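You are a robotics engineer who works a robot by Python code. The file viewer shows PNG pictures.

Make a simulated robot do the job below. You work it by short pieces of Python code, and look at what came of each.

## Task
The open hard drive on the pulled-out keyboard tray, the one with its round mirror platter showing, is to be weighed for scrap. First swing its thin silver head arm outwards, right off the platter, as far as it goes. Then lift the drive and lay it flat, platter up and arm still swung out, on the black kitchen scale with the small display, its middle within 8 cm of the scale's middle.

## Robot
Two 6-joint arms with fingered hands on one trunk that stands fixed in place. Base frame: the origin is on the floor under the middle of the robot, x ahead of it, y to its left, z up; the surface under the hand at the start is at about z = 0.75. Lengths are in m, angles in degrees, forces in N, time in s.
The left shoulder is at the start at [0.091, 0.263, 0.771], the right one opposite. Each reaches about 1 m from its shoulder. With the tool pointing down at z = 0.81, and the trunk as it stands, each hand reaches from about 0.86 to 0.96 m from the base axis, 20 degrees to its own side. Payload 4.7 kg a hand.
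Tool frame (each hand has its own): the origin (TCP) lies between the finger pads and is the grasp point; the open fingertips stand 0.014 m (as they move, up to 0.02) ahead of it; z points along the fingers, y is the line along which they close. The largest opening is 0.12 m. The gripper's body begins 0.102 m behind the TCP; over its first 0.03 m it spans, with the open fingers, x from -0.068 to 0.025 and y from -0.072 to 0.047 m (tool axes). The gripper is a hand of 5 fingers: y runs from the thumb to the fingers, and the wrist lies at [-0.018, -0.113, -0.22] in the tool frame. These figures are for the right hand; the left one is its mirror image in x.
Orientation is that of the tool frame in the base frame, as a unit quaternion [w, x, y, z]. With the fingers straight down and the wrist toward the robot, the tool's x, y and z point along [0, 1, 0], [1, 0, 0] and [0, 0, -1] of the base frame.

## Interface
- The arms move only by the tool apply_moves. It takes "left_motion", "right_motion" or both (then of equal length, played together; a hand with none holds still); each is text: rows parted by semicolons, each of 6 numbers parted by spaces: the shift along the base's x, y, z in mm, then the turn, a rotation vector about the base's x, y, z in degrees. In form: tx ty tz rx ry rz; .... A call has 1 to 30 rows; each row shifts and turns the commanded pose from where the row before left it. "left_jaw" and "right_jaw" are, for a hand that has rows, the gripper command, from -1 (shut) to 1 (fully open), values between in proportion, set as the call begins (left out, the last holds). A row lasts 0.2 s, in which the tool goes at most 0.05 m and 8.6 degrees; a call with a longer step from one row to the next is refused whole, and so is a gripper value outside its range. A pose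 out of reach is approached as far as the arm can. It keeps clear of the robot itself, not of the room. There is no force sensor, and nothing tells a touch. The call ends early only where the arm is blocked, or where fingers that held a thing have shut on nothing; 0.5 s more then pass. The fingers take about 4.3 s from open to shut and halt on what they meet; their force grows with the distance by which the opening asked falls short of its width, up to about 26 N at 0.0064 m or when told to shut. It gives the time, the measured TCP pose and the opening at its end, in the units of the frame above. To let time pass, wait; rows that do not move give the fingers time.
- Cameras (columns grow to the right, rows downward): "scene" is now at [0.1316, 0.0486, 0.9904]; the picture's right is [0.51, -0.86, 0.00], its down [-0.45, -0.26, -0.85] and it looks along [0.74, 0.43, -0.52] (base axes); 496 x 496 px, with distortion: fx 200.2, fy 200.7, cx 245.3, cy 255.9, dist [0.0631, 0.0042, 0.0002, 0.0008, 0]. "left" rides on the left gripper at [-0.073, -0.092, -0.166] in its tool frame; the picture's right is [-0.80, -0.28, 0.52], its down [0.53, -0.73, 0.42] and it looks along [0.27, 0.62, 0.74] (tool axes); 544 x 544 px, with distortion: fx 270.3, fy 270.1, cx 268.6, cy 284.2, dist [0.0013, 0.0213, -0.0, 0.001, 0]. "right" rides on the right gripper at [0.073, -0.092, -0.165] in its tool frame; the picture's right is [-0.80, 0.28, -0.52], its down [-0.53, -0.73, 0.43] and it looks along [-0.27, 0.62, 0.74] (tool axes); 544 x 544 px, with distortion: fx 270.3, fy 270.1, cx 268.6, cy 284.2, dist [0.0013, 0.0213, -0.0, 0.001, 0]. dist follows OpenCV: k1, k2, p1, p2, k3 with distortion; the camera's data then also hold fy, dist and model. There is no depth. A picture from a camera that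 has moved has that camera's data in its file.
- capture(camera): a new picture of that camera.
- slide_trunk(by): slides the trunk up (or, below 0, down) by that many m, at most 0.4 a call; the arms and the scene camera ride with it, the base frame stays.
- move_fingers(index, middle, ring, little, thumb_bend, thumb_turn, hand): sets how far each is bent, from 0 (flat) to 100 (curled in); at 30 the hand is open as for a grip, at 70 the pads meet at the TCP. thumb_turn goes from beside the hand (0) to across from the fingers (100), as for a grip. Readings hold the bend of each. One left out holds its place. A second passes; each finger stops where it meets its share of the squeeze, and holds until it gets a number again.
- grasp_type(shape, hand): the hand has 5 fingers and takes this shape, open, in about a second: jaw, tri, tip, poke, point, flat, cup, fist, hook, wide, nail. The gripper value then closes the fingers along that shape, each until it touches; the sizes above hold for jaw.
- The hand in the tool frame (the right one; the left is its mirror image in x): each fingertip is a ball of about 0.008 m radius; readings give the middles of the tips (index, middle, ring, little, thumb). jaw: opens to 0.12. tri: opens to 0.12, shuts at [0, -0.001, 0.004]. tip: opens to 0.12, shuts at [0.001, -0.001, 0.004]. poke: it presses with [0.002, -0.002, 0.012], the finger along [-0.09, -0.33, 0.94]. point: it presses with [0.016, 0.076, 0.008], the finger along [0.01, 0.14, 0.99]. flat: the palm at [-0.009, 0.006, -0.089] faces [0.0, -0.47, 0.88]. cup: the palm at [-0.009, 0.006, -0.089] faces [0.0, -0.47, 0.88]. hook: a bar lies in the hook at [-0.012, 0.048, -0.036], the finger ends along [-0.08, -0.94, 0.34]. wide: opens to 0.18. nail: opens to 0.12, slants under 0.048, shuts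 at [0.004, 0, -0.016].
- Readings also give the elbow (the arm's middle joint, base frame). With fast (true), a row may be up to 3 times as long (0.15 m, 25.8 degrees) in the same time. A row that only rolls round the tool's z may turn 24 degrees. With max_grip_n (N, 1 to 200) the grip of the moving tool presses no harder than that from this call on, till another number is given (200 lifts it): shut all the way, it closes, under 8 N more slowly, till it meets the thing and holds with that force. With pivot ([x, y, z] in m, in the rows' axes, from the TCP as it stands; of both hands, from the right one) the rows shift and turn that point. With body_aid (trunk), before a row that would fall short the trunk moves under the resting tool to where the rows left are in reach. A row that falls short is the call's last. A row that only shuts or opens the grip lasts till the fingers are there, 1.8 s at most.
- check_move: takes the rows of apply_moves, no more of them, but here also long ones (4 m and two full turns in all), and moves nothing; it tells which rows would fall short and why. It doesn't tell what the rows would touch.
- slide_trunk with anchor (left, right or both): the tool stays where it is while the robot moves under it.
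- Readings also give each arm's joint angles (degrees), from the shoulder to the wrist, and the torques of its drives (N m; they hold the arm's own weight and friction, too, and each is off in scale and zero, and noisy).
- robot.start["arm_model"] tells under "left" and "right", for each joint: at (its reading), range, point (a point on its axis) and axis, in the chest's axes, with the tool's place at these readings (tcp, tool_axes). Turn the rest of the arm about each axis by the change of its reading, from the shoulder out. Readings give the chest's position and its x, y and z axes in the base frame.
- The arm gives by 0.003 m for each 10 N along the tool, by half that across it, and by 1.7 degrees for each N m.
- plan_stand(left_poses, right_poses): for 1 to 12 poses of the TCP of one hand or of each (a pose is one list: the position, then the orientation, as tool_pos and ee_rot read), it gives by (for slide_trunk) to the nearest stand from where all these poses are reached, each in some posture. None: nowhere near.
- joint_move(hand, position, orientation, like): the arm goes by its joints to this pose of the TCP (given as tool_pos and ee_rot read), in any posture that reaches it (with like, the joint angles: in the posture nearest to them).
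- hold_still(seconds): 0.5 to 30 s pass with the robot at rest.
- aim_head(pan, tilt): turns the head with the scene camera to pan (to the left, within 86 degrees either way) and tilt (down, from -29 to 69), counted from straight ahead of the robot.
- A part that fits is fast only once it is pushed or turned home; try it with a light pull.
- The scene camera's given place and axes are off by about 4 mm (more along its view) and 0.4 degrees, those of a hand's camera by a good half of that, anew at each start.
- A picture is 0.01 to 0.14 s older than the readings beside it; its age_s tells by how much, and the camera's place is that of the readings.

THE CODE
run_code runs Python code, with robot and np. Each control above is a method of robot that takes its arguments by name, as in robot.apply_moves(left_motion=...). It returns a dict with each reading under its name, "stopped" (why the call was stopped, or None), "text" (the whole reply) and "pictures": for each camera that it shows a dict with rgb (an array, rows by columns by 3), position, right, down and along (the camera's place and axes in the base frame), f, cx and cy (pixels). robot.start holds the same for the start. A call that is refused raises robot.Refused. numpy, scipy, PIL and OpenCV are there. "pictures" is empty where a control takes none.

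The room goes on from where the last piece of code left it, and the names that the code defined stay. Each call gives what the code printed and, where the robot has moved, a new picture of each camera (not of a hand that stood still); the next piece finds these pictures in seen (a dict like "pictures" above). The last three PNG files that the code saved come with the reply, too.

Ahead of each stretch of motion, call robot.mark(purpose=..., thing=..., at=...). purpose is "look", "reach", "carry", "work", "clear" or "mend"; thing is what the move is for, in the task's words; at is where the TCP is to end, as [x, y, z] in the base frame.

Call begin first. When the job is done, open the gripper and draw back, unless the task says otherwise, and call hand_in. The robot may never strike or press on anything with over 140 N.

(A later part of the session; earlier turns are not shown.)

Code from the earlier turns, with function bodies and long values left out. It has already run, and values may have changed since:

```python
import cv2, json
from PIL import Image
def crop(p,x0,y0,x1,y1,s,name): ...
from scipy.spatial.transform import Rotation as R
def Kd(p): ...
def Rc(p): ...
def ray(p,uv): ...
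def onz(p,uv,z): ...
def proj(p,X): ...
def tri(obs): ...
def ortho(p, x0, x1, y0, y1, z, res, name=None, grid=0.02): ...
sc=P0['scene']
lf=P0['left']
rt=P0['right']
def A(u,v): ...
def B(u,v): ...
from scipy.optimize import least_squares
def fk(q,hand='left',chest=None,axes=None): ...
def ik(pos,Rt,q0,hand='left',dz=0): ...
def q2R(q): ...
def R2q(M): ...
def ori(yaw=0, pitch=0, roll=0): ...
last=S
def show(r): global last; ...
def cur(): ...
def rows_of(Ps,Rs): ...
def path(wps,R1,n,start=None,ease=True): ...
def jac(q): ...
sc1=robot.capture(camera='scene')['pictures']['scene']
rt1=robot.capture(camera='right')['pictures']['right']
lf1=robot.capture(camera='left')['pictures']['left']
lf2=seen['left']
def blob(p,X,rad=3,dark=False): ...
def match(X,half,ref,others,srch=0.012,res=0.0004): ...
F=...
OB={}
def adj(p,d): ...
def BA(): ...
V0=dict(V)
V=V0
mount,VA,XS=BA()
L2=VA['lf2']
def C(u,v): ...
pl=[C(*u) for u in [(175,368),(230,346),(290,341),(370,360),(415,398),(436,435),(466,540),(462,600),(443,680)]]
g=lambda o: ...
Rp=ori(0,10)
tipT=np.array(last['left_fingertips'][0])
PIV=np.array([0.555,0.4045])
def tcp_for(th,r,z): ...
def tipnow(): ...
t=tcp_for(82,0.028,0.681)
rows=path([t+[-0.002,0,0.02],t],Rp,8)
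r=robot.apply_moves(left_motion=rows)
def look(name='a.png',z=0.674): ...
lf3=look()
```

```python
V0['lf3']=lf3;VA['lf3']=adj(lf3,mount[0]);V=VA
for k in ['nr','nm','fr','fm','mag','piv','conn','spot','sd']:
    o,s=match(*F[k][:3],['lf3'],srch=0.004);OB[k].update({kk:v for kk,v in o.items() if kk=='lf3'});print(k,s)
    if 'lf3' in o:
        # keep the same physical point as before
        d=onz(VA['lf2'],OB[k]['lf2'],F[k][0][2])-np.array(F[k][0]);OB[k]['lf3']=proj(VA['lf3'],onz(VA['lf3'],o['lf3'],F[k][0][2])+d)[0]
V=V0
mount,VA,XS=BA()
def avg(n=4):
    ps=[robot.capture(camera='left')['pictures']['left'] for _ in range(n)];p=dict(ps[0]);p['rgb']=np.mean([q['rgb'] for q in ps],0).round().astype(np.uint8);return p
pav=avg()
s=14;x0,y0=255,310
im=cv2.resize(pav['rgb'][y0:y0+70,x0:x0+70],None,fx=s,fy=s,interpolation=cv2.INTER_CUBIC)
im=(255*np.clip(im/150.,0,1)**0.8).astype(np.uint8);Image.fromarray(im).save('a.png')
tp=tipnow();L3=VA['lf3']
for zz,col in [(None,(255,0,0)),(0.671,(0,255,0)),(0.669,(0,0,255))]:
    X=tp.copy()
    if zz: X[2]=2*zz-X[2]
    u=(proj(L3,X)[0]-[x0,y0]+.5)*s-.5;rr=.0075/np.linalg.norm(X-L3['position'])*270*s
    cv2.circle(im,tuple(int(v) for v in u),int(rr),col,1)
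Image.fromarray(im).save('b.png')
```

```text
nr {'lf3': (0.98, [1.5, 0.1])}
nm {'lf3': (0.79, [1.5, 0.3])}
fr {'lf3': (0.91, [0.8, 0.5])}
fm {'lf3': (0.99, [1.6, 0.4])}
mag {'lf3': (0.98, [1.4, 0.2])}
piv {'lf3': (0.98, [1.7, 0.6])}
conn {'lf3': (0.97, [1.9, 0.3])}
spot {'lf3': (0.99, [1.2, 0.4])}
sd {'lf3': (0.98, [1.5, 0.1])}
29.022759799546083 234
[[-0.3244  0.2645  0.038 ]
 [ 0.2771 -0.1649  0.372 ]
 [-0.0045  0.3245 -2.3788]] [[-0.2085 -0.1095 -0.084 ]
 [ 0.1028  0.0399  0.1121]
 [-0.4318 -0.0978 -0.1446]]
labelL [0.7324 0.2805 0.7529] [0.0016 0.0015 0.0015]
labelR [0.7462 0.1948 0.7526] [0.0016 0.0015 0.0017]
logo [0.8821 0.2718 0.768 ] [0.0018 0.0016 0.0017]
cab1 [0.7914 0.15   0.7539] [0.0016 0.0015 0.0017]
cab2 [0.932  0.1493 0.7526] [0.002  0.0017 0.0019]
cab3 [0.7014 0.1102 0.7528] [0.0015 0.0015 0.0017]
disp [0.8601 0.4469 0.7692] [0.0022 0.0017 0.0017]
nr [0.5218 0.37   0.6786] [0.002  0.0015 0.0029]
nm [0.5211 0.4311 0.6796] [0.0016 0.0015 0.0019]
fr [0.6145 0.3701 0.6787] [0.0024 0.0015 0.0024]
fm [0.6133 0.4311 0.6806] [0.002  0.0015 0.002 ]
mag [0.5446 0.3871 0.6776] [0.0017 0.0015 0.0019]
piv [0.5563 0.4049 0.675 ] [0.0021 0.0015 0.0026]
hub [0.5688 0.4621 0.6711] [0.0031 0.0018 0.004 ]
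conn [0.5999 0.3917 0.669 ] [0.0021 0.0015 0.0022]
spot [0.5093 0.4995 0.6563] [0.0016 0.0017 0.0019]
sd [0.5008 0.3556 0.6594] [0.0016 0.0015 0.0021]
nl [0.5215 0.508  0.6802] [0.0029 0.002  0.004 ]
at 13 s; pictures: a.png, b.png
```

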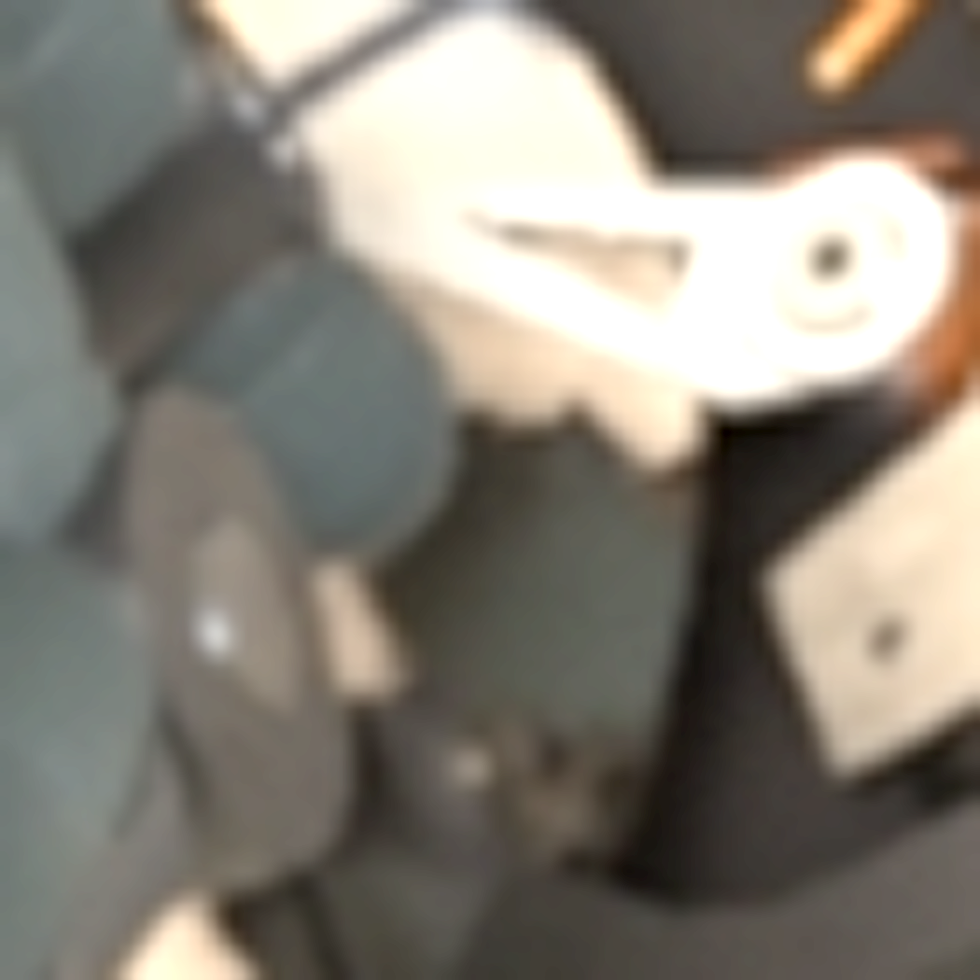

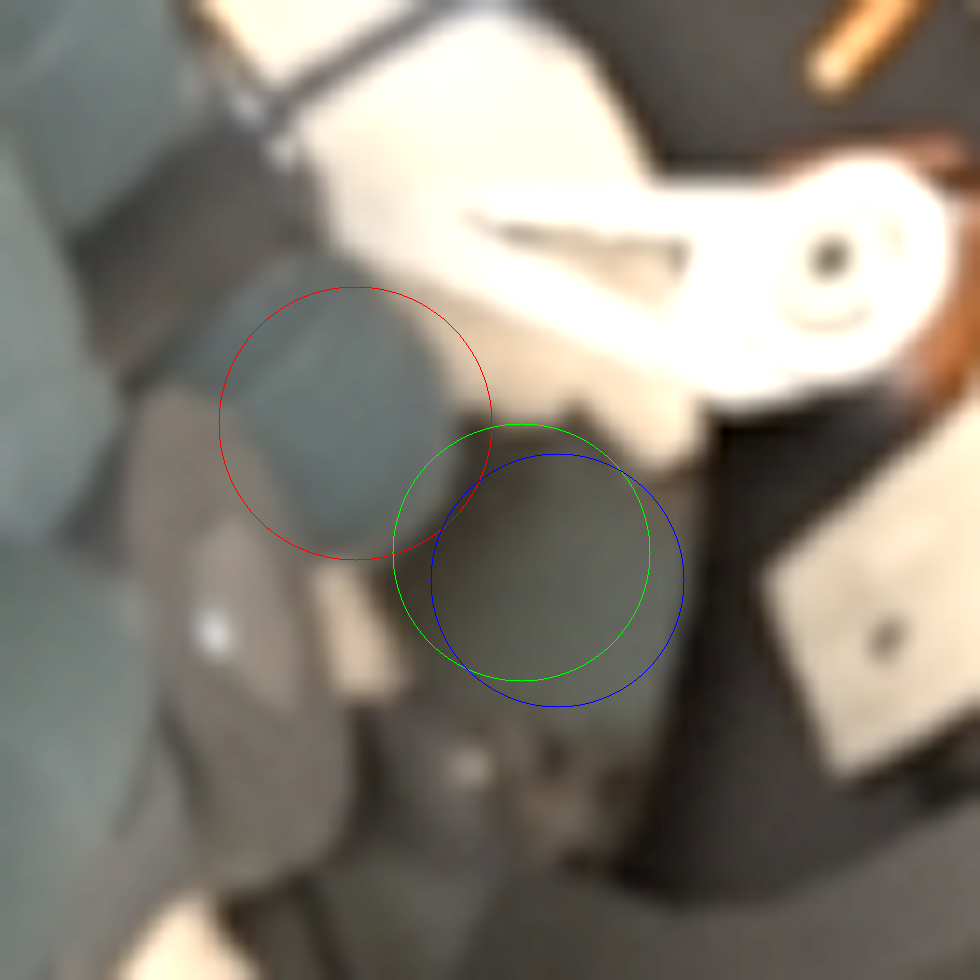

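```python
PIV=np.array([0.556,0.405])
def arc(th1,r1,z1,n):
    tp=tipnow();d=tp[:2]-PIV;th0=np.degrees(np.arctan2(d[1],d[0]));r0=np.linalg.norm(d)
    Ps=[tcp_for(th0+(th1-th0)*a,r0+(r1-r0)*a,tp[2]+(z1-tp[2])*min(1,3*a)) for a in np.linspace(0,1,n+1)]
    robot.mark(purpose='work',thing='head arm of the open hard drive',at=Ps[-1].tolist())
    r=robot.apply_moves(left_motion=rows_of(Ps,[Rp]*(n+1)));show(r);print('tip',tipnow())
arc(48,0.028,0.6795,8)
lf4=look();crop(lf4,220,230,400,430,5,'b.png')
```

```text
{'stopped': None, 'time_s': 14.7, 'left_tool_pos': [0.5726, 0.4315, 0.6837], 'left_ee_rot': [0.061, 0.703, 0.706, 0.062], 'left_gripper_width': 0.0002, 'left_bend': [71.0, 93.0, 95.0, 96.0, 100.0, 100.0], 'left_fingertips': [[-0.0032, 0.0005, 0.0045], [0.0099, -0.0048, -0.0558], [0.0294, -0.0093, -0.0664], [0.0441, -0.0095, -0.0737], [-0.0073, -0.0043, -0.0489]], 'left_joint angles': [13.0, 54.1, 0.0, 128.5, -140.1, 83.0, -146.2], 'left_joint torques': [13.47, 15.9, 0.02, 4.13, -0.56, -1.28, -0.08], 'chest position': [0.005, 0.0019, 0.958]}
tip [0.5739 0.4283 0.6794]
at 15 s; pictures: scene, left, a.png, b.png
```

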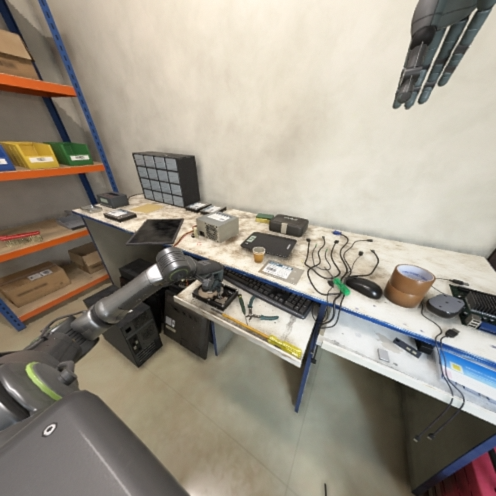

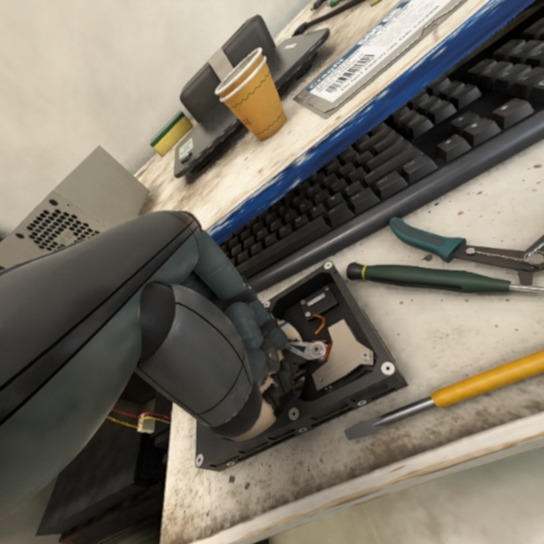

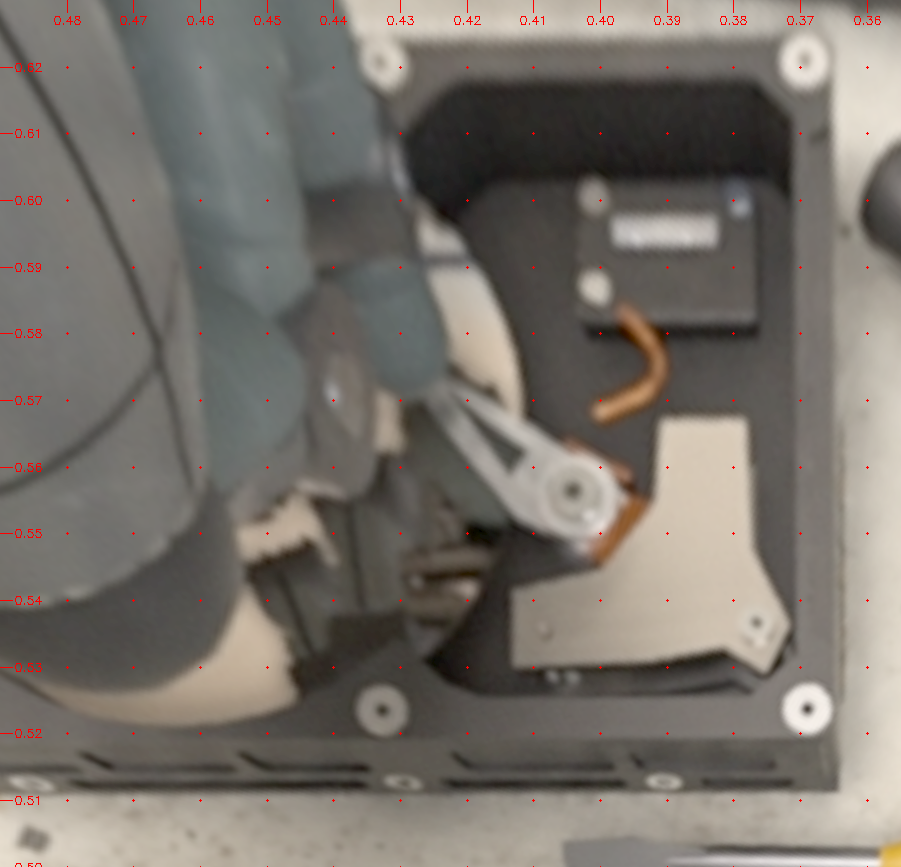

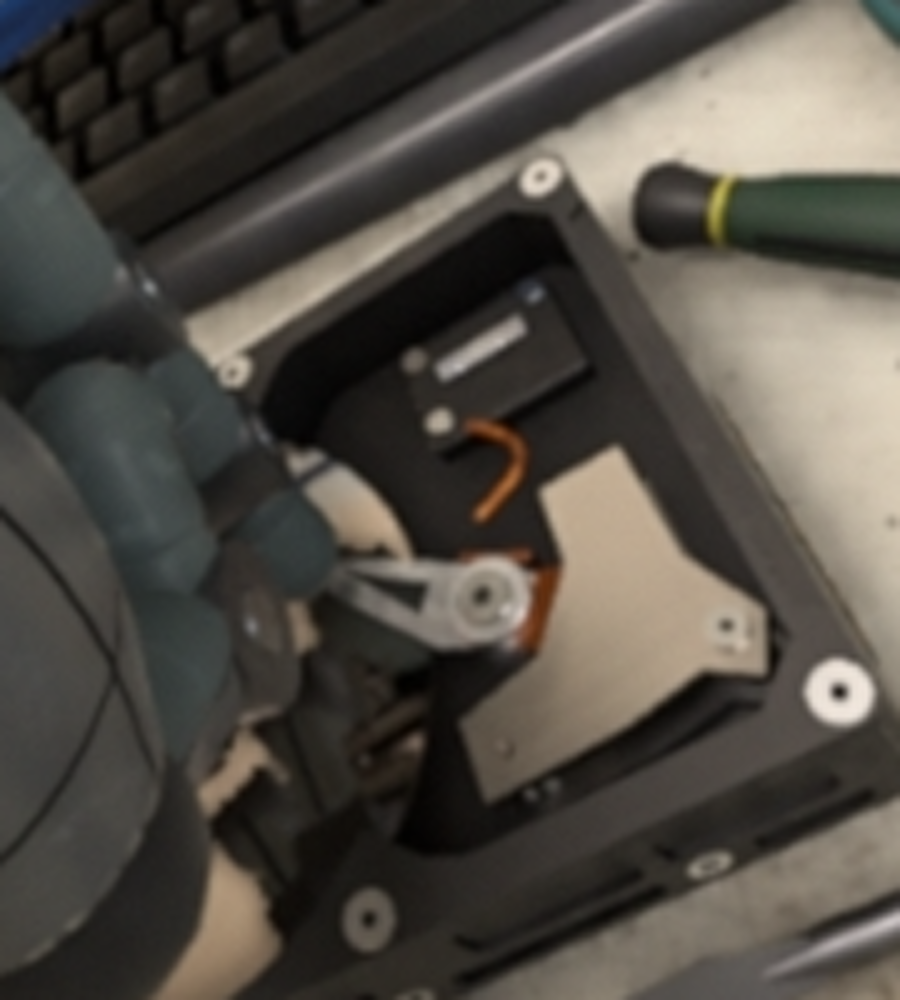

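```python
rs=[robot.capture(camera='left') for _ in range(6)]
print(rs[0].keys())
for r_ in rs: print(r_.get('left_joint torques'),r_.get('left_tool_pos'))
J=jac(np.array(last['left_joint angles']));print('torque change per N upward on the tip',-J[2])
# mirror band in the first left picture
from scipy.ndimage import map_coordinates
import matplotlib;matplotlib.use('Agg');import matplotlib.pyplot as plt
fig,ax=plt.subplots(3,1,figsize=(10,10))
for a,(v,ys) in zip(ax,[('lf',[0.428,0.432,0.436,0.47]),('lf1',[0.46,0.47,0.48]),('lf2',[0.444,0.448])]):
    zs=np.arange(0.57,0.78,0.0005)
    for y in ys:
        uv=proj(VA[v],np.c_[np.full_like(zs,0.648),np.full_like(zs,y),zs]);im=VA[v]['rgb'].astype(float)
        a.plot(zs,map_coordinates(im[...,2]-im[...,0],uv[:,::-1].T,order=1))
    a.set_xticks(np.arange(.57,.78,.01));a.grid();a.set_title(v)
plt.tight_layout();plt.savefig('a.png')
pav=avg();crop(g(pav['rgb']),260,310,335,385,13,'b.png')
```

```text
dict_keys(['stopped', 'text', 'taken', 'pictures'])
None None
None None
None None
None None
None None
None None
torque change per N upward on the tip [-0.4783 -0.192  -0.2048  0.0724  0.1315 -0.0129]
Traceback (most recent call last):
  File "code15", line 8, in <module>
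    import matplotlib;matplotlib.use('Agg');import matplotlib.pyplot as plt
    ^^^^^^^^^^^^^^^^^
ModuleNotFoundError: No module named 'matplotlib'
at 15 s; pictures: none, as the robot has not moved
```

```python
strips=[]
for v in ['lf','lf1','lf2']:
    zs=np.arange(0.78,0.57,-0.00025);ys=np.arange(0.49,0.41,-0.00025);ZZ,YY=np.meshgrid(zs,ys,indexing='ij')
    uv=proj(VA[v],np.c_[np.full(ZZ.size,0.649),YY.ravel(),ZZ.ravel()]).reshape(*ZZ.shape,2).astype(np.float32)
    im=cv2.remap(VA[v]['rgb'],uv[...,0],uv[...,1],cv2.INTER_CUBIC)
    for z in np.arange(.58,.78,.01):
        r_=int((0.78-z)/0.00025);cv2.line(im,(0,r_),(20,r_),(255,0,0));cv2.putText(im,'%.2f'%z,(22,r_+4),0,.4,(255,0,0))
    strips.append(im)
Image.fromarray(np.hstack(strips)).save('a.png')
pav=avg();crop(g(pav['rgb']),260,310,335,385,13,'b.png')
```

```text
at 15 s; pictures: a.png, b.png
```

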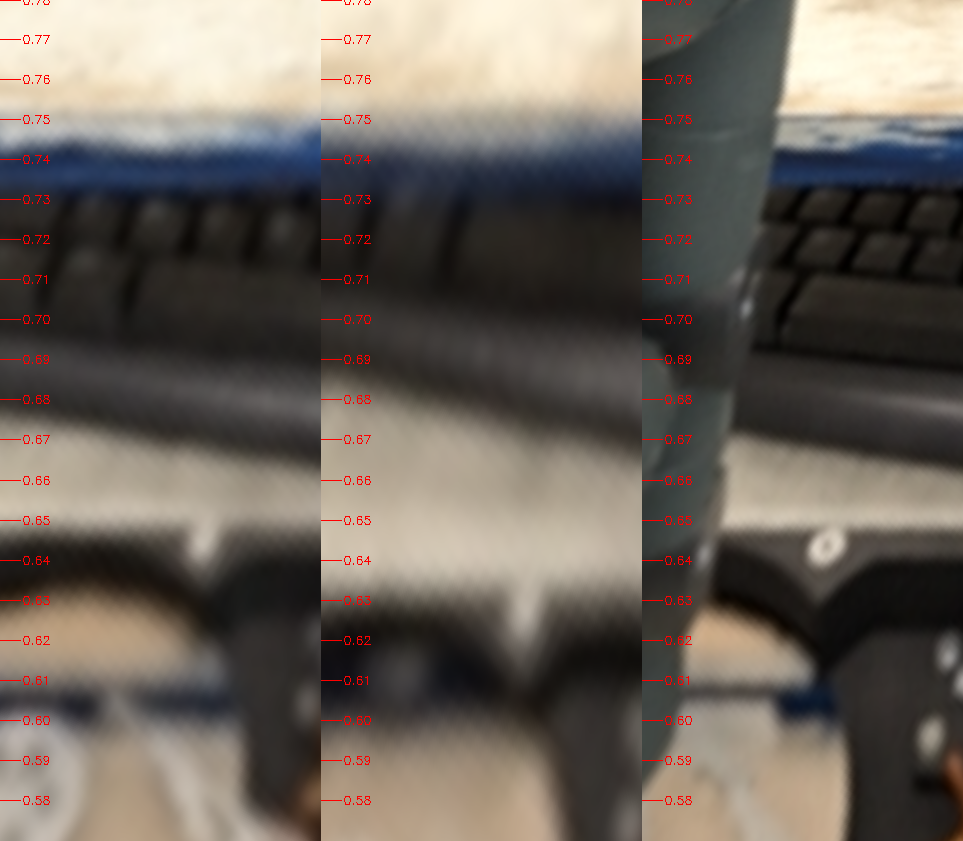

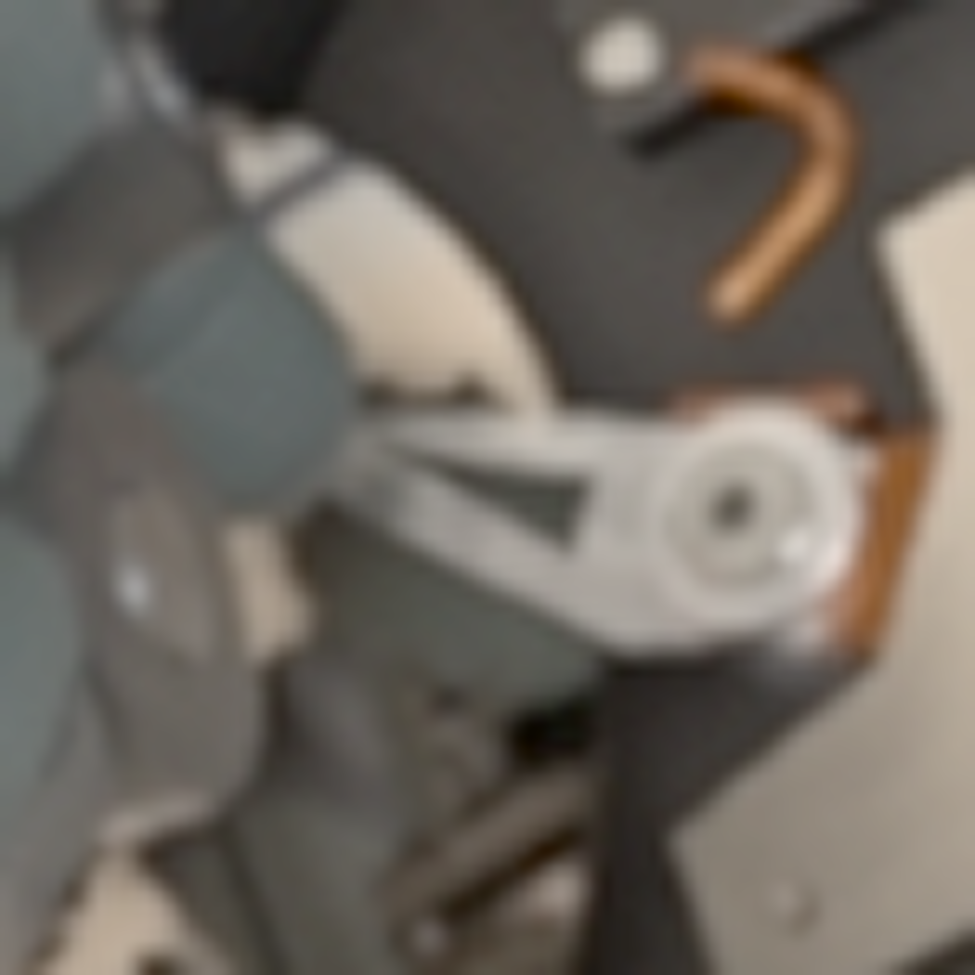

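```python
tp=tipnow();print(tp)
Ps=[tp-Rp@tipT,tcp_for(64,0.028,tp[2]),tcp_for(75,0.027,tp[2]-0.0003),tcp_for(80,0.0265,tp[2]-0.0013),tcp_for(80,0.0265,tp[2]-0.0021)]
robot.mark(purpose='mend',thing='head arm of the open hard drive',at=Ps[-1].tolist())
r=robot.apply_moves(left_motion=rows_of(Ps,[Rp]*len(Ps)));show(r);print(tipnow(),Ps[-1]+Rp@tipT)
lf5=look();pav=avg();crop(g(pav['rgb']),260,310,335,385,13,'b.png')
```

```text
[0.5739 0.4283 0.6794]
{'stopped': None, 'time_s': 16.1, 'left_tool_pos': [0.5613, 0.4313, 0.6832], 'left_ee_rot': [0.062, 0.704, 0.705, 0.062], 'left_gripper_width': 0.0002, 'left_bend': [71.0, 93.0, 95.0, 96.0, 100.0, 100.0], 'left_fingertips': [[-0.0032, 0.0005, 0.0045], [0.0099, -0.0048, -0.0558], [0.0294, -0.0093, -0.0664], [0.0441, -0.0095, -0.0737], [-0.0073, -0.0043, -0.0489]], 'left_joint angles': [11.2, 55.9, 0.0, 130.2, -139.6, 81.8, -144.5], 'left_joint torques': [11.2, 15.98, -0.21, 3.54, -0.48, -0.89, -0.06], 'chest position': [0.0047, 0.0018, 0.958]}
[0.5626 0.4281 0.6789] [0.5606 0.4311 0.6773]
at 16 s; pictures: scene, left, a.png, b.png
```

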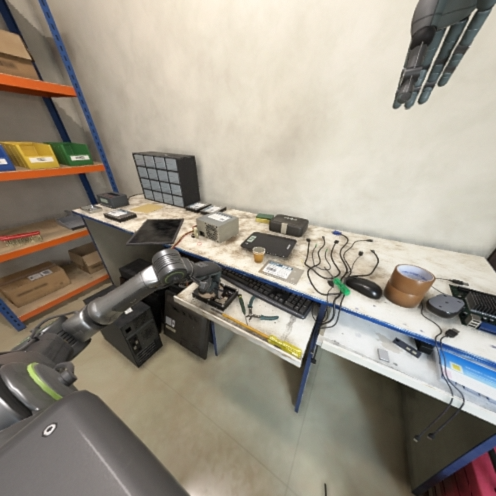

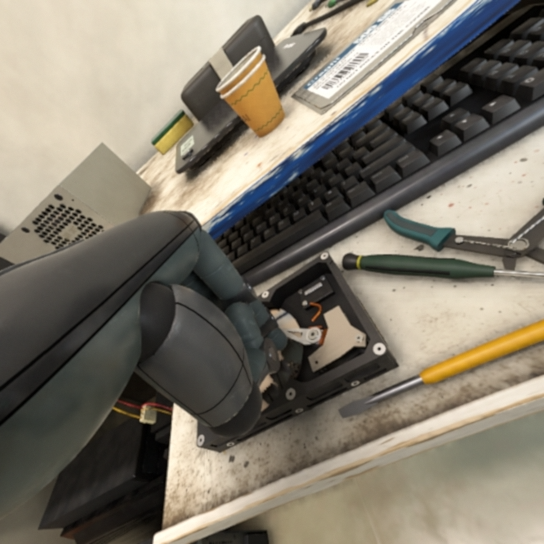

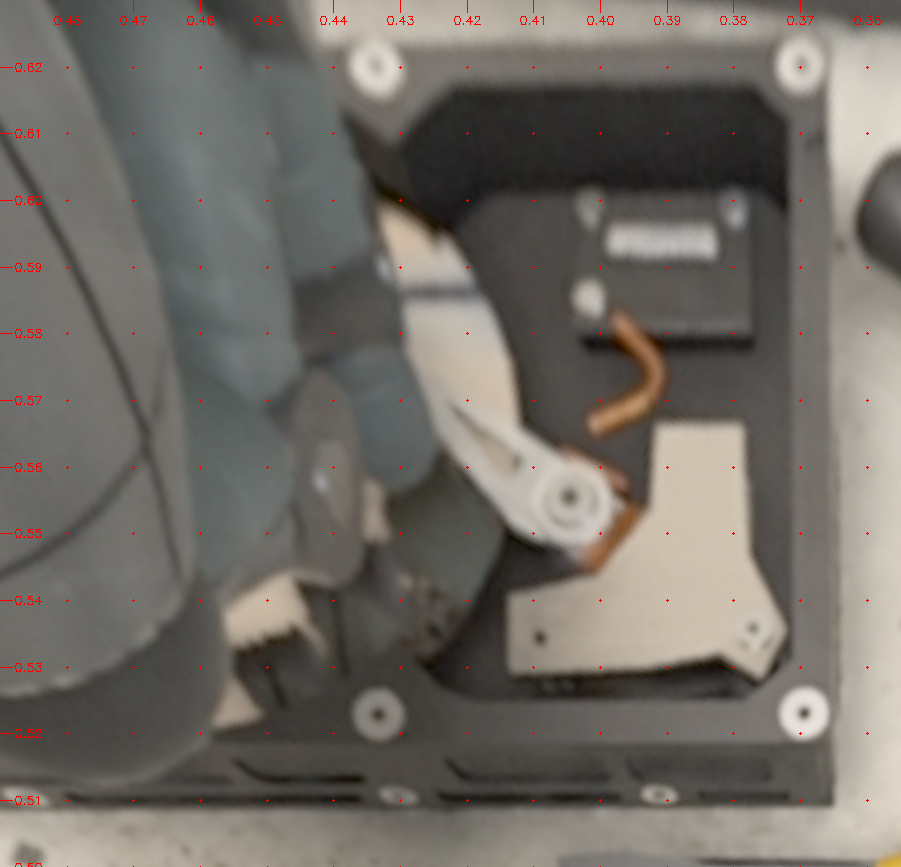

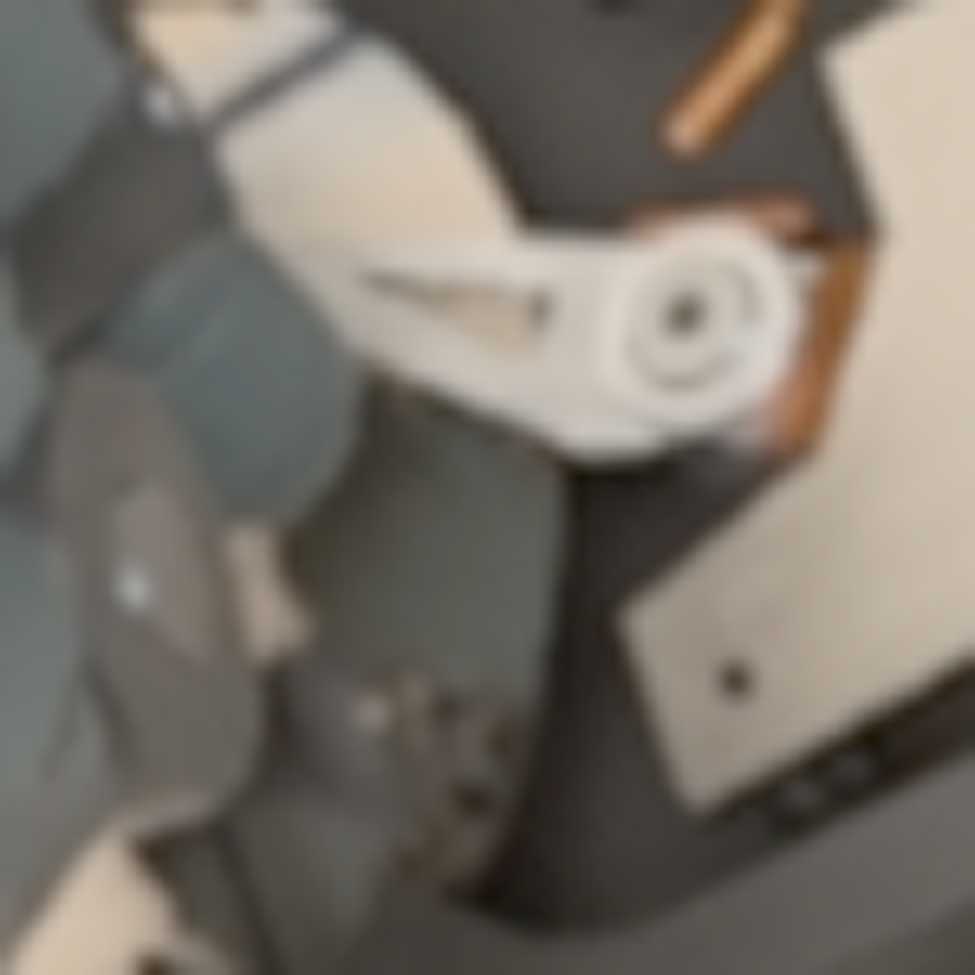

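```python
robot.mark(purpose='reach',thing='head arm of the open hard drive',at=(cur()[0]+[-0.0005,0.001,-0.002]).tolist())
r=robot.apply_moves(left_motion='-0.3 0.6 -1 0 0 0; -0.2 0.4 -1 0 0 0');show(r);print(tipnow())
lf6=look();pav=avg();crop(g(pav['rgb']),260,310,335,385,13,'b.png')
```

```text
{'stopped': None, 'time_s': 17.1, 'left_tool_pos': [0.5604, 0.4336, 0.6816], 'left_ee_rot': [0.062, 0.704, 0.705, 0.062], 'left_gripper_width': 0.0002, 'left_bend': [71.0, 93.0, 95.0, 96.0, 100.0, 100.0], 'left_fingertips': [[-0.0028, -0.0009, 0.0034], [0.0099, -0.0048, -0.0558], [0.0294, -0.0093, -0.0664], [0.0441, -0.0095, -0.0737], [-0.0073, -0.0043, -0.0489]], 'left_joint angles': [10.8, 56.0, 0.0, 130.1, -139.6, 81.3, -144.5], 'left_joint torques': [11.58, 16.47, 0.06, 3.87, -0.48, -0.77, -0.05], 'chest position': [0.0047, 0.0019, 0.958]}
[0.5601 0.4308 0.6781]
at 17 s; pictures: scene, a.png, b.png
```

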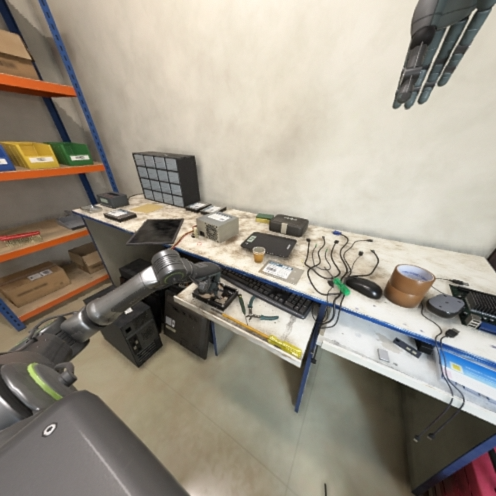

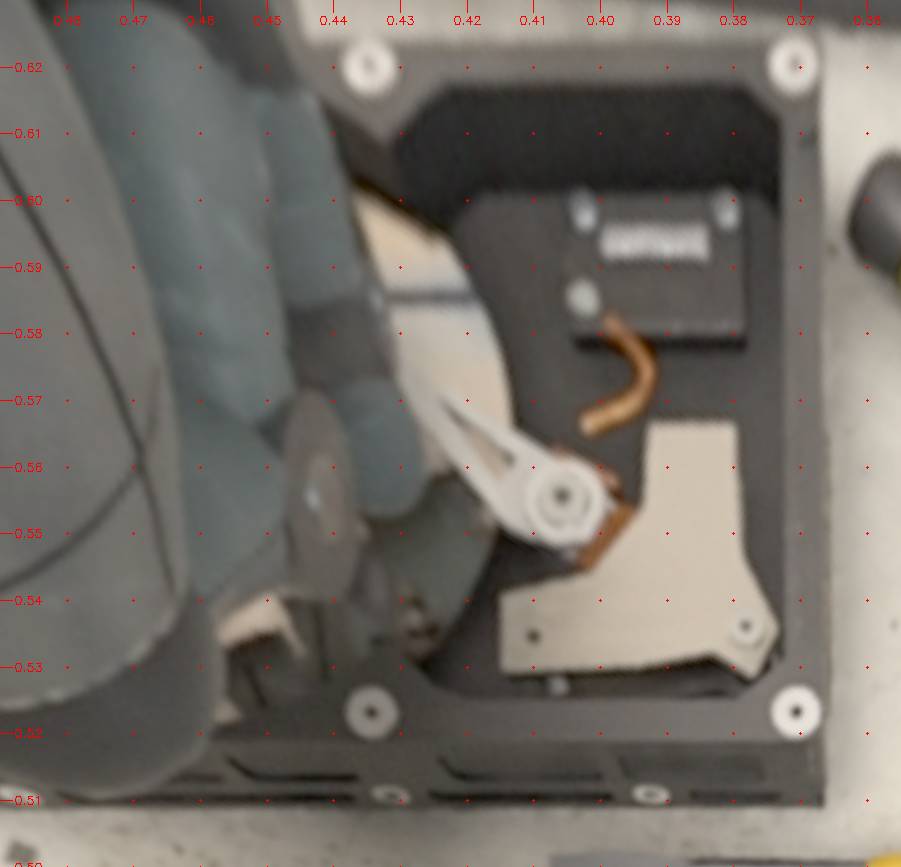

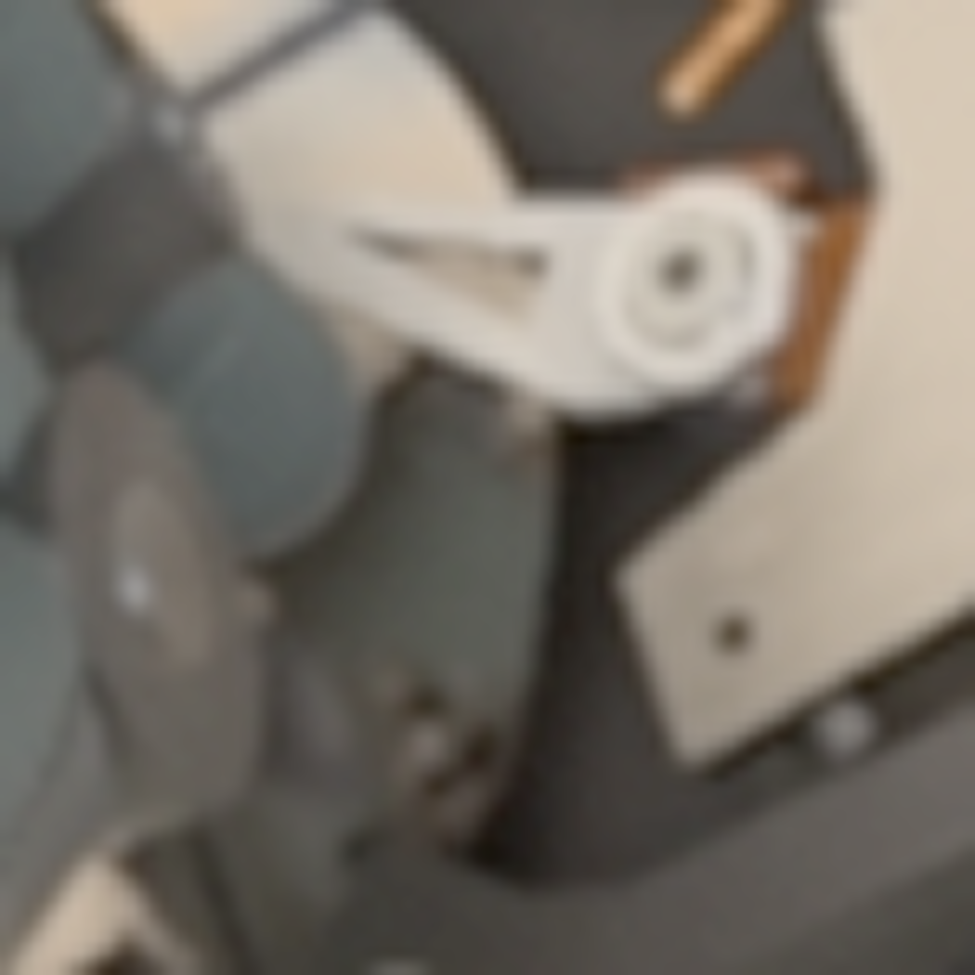

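```python
arc(46,0.0245,tipnow()[2]+0.0012,8)
lf7=look();pav=avg();crop(g(pav['rgb']),260,300,345,385,11,'b.png')
```

```text
{'stopped': None, 'time_s': 19.3, 'left_tool_pos': [0.5729, 0.4241, 0.6834], 'left_ee_rot': [0.061, 0.703, 0.706, 0.062], 'left_gripper_width': 0.0002, 'left_bend': [71.0, 93.0, 95.0, 96.0, 100.0, 100.0], 'left_fingertips': [[-0.0032, 0.0013, 0.003], [0.0099, -0.0048, -0.0558], [0.0294, -0.0093, -0.0664], [0.0441, -0.0095, -0.0737], [-0.0073, -0.0043, -0.0489]], 'left_joint angles': [13.4, 52.4, 0.0, 129.1, -141.1, 84.4, -146.6], 'left_joint torques': [13.53, 15.6, 0.04, 4.14, -0.63, -1.11, -0.06], 'chest position': [0.0049, 0.0019, 0.958]}
tip [0.5747 0.4209 0.6807]
at 19 s; pictures: scene, left, a.png, b.png
```

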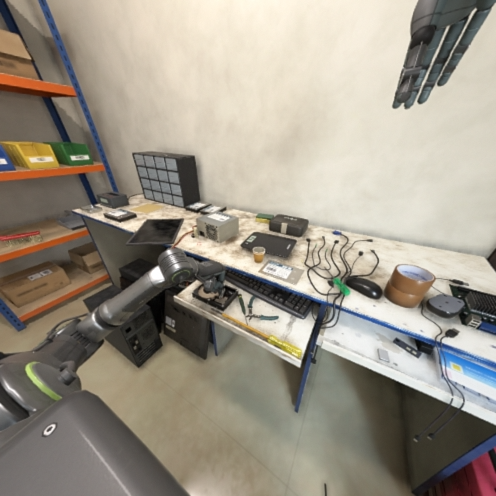

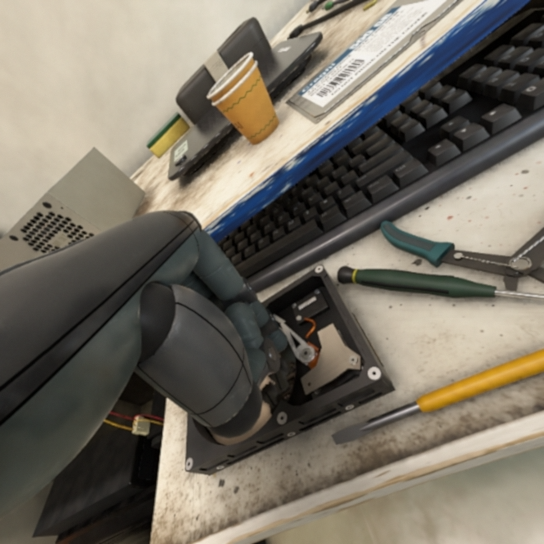

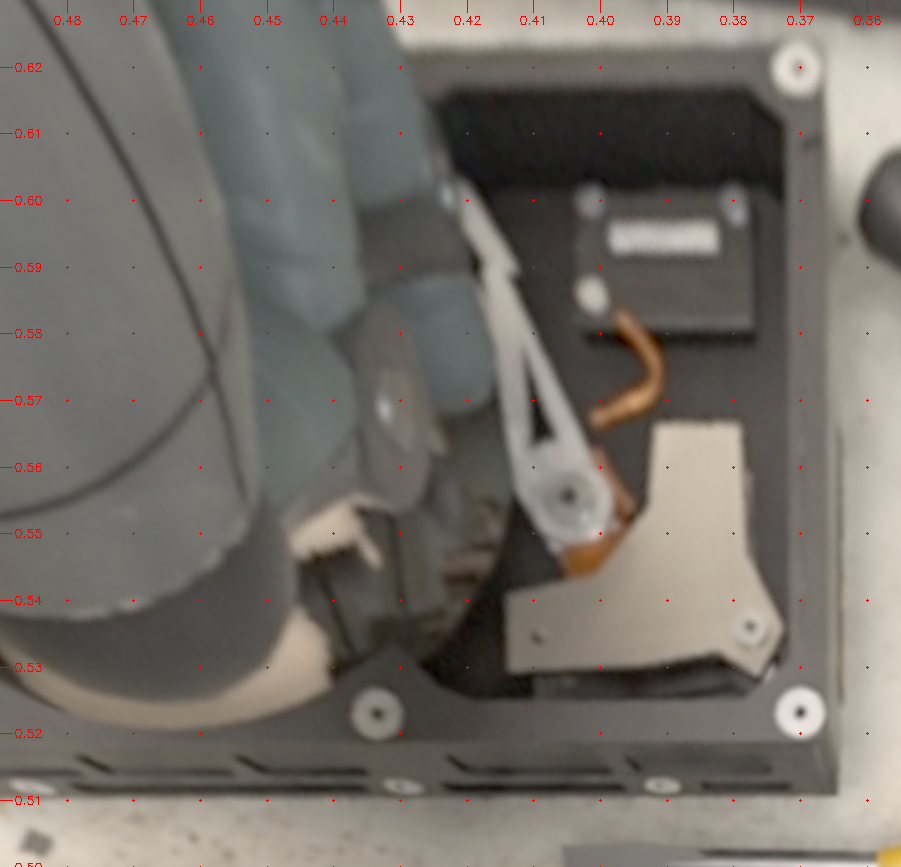

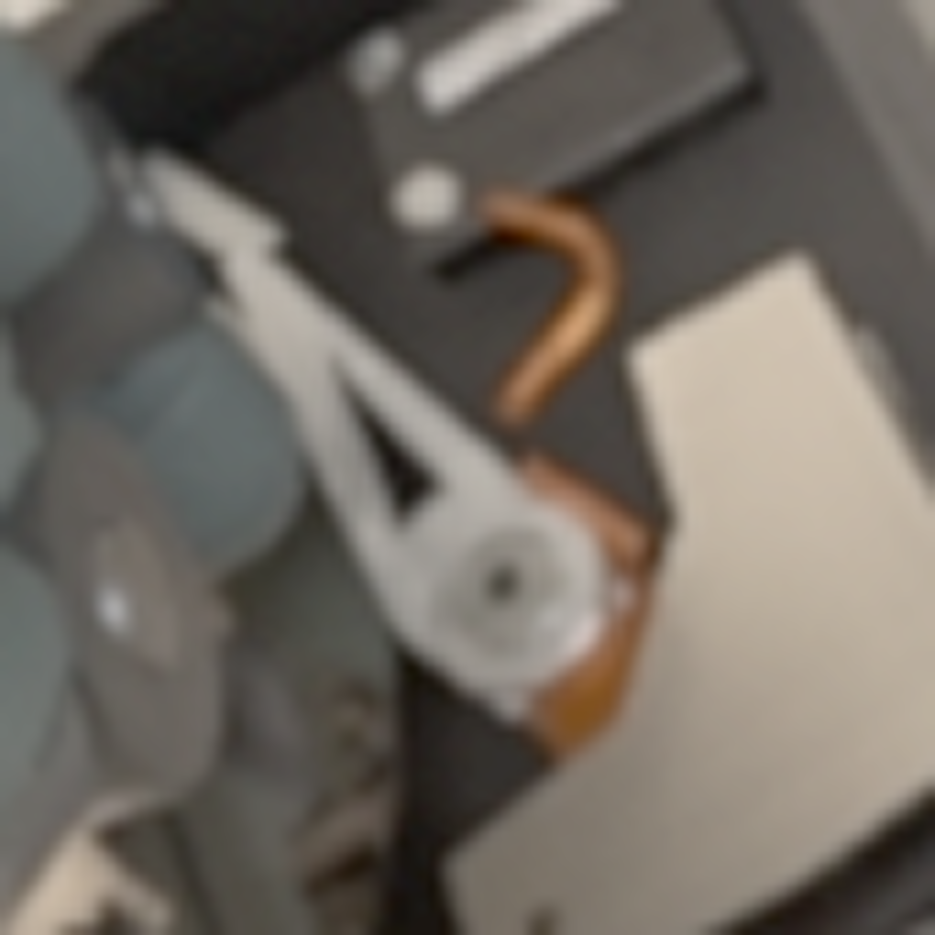

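```python
robot.mark(purpose='work',thing='head arm of the open hard drive',at=(cur()[0]+[0.002,-0.0036,-0.001]).tolist())
r=robot.apply_moves(left_motion='0.7 -1.2 -0.6 0 0 0; 0.7 -1.2 -0.4 0 0 0; 0.6 -1.2 0 0 0 0');show(r);print(tipnow())
lf8=look();pav=avg();crop(g(pav['rgb']),260,300,345,385,11,'b.png')
```

```text
{'stopped': None, 'time_s': 20.3, 'left_tool_pos': [0.5754, 0.421, 0.682], 'left_ee_rot': [0.061, 0.703, 0.706, 0.062], 'left_gripper_width': 0.0002, 'left_bend': [71.0, 93.0, 95.0, 96.0, 100.0, 100.0], 'left_fingertips': [[-0.0032, 0.0013, 0.003], [0.0099, -0.0048, -0.0558], [0.0294, -0.0093, -0.0664], [0.0441, -0.0095, -0.0737], [-0.0073, -0.0043, -0.0489]], 'left_joint angles': [13.9, 51.7, 0.0, 128.9, -141.5, 85.0, -147.0], 'left_joint torques': [13.22, 15.11, 0.06, 3.81, -0.57, -0.98, -0.09], 'chest position': [0.0049, 0.0018, 0.958]}
[0.5772 0.4178 0.6793]
at 20 s; pictures: scene, a.png, b.png
```

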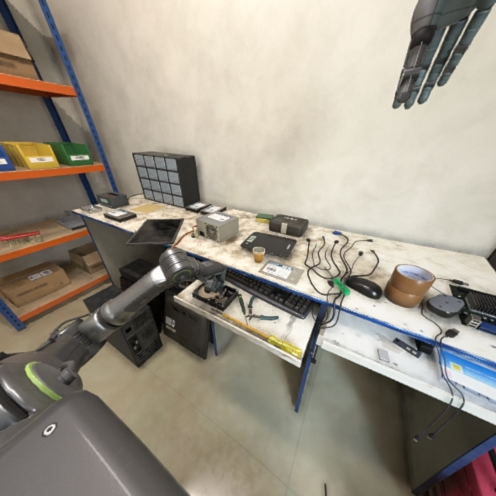

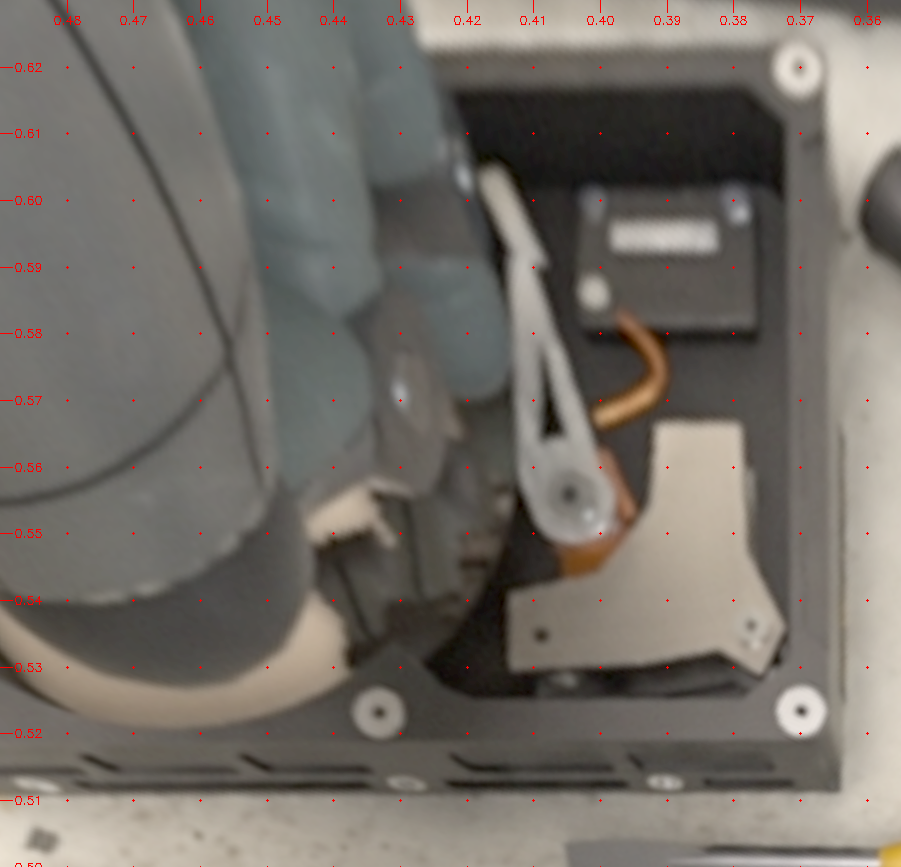

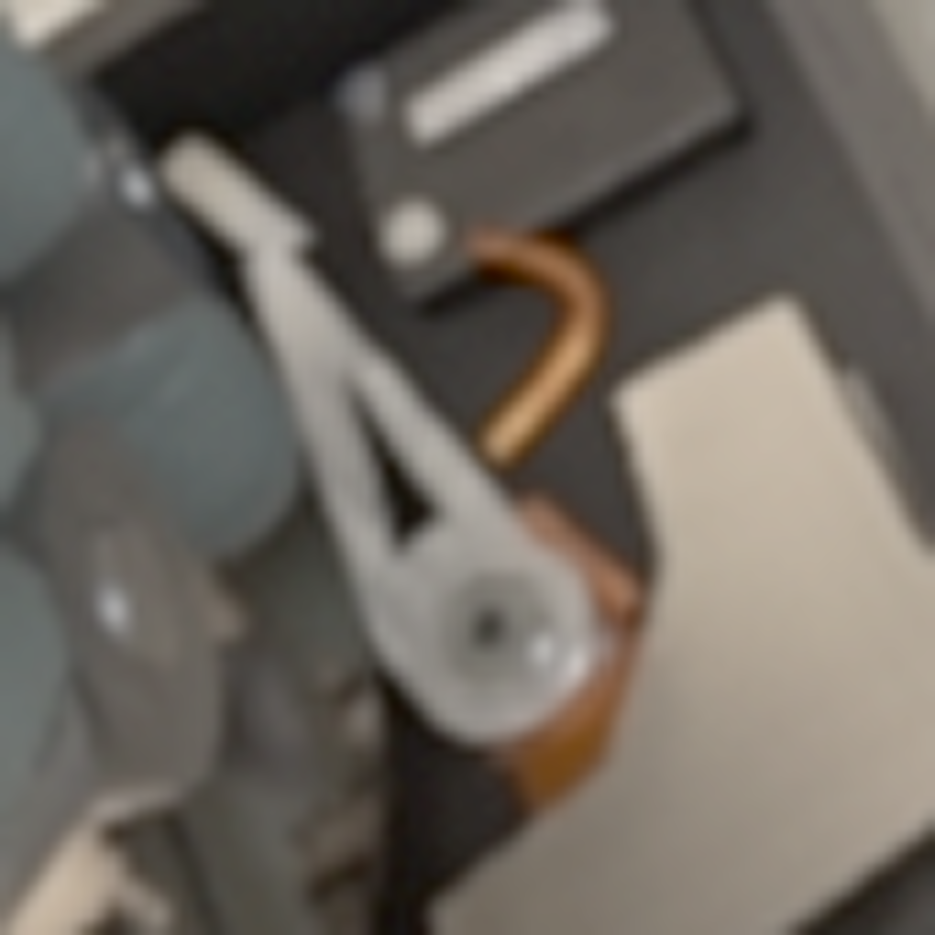

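```python
robot.mark(purpose='work',thing='head arm of the open hard drive',at=(cur()[0]+[0.0015,-0.004,-0.0003]).tolist())
r=robot.apply_moves(left_motion='0.6 -1.3 -0.3 0 0 0; 0.5 -1.3 0 0 0 0; 0.4 -1.4 0 0 0 0');show(r);print(tipnow())
lf9=look();pav=avg();crop(g(pav['rgb']),260,300,345,385,11,'b.png')
```

```text
{'stopped': None, 'time_s': 21.5, 'left_tool_pos': [0.576, 0.4188, 0.6825], 'left_ee_rot': [0.062, 0.704, 0.705, 0.062], 'left_gripper_width': 0.0002, 'left_bend': [71.0, 93.0, 95.0, 96.0, 100.0, 100.0], 'left_fingertips': [[-0.0028, -0.0018, 0.0037], [0.0099, -0.0048, -0.0558], [0.0294, -0.0093, -0.0664], [0.0441, -0.0095, -0.0737], [-0.0073, -0.0043, -0.0489]], 'left_joint angles': [14.3, 50.8, 0.0, 129.0, -142.1, 85.8, -147.3], 'left_joint torques': [13.56, 14.58, 0.02, 4.24, -0.45, -1.12, -0.05], 'chest position': [0.0048, 0.002, 0.958]}
[0.5749 0.416  0.6785]
at 21 s; pictures: scene, left, a.png, b.png
```

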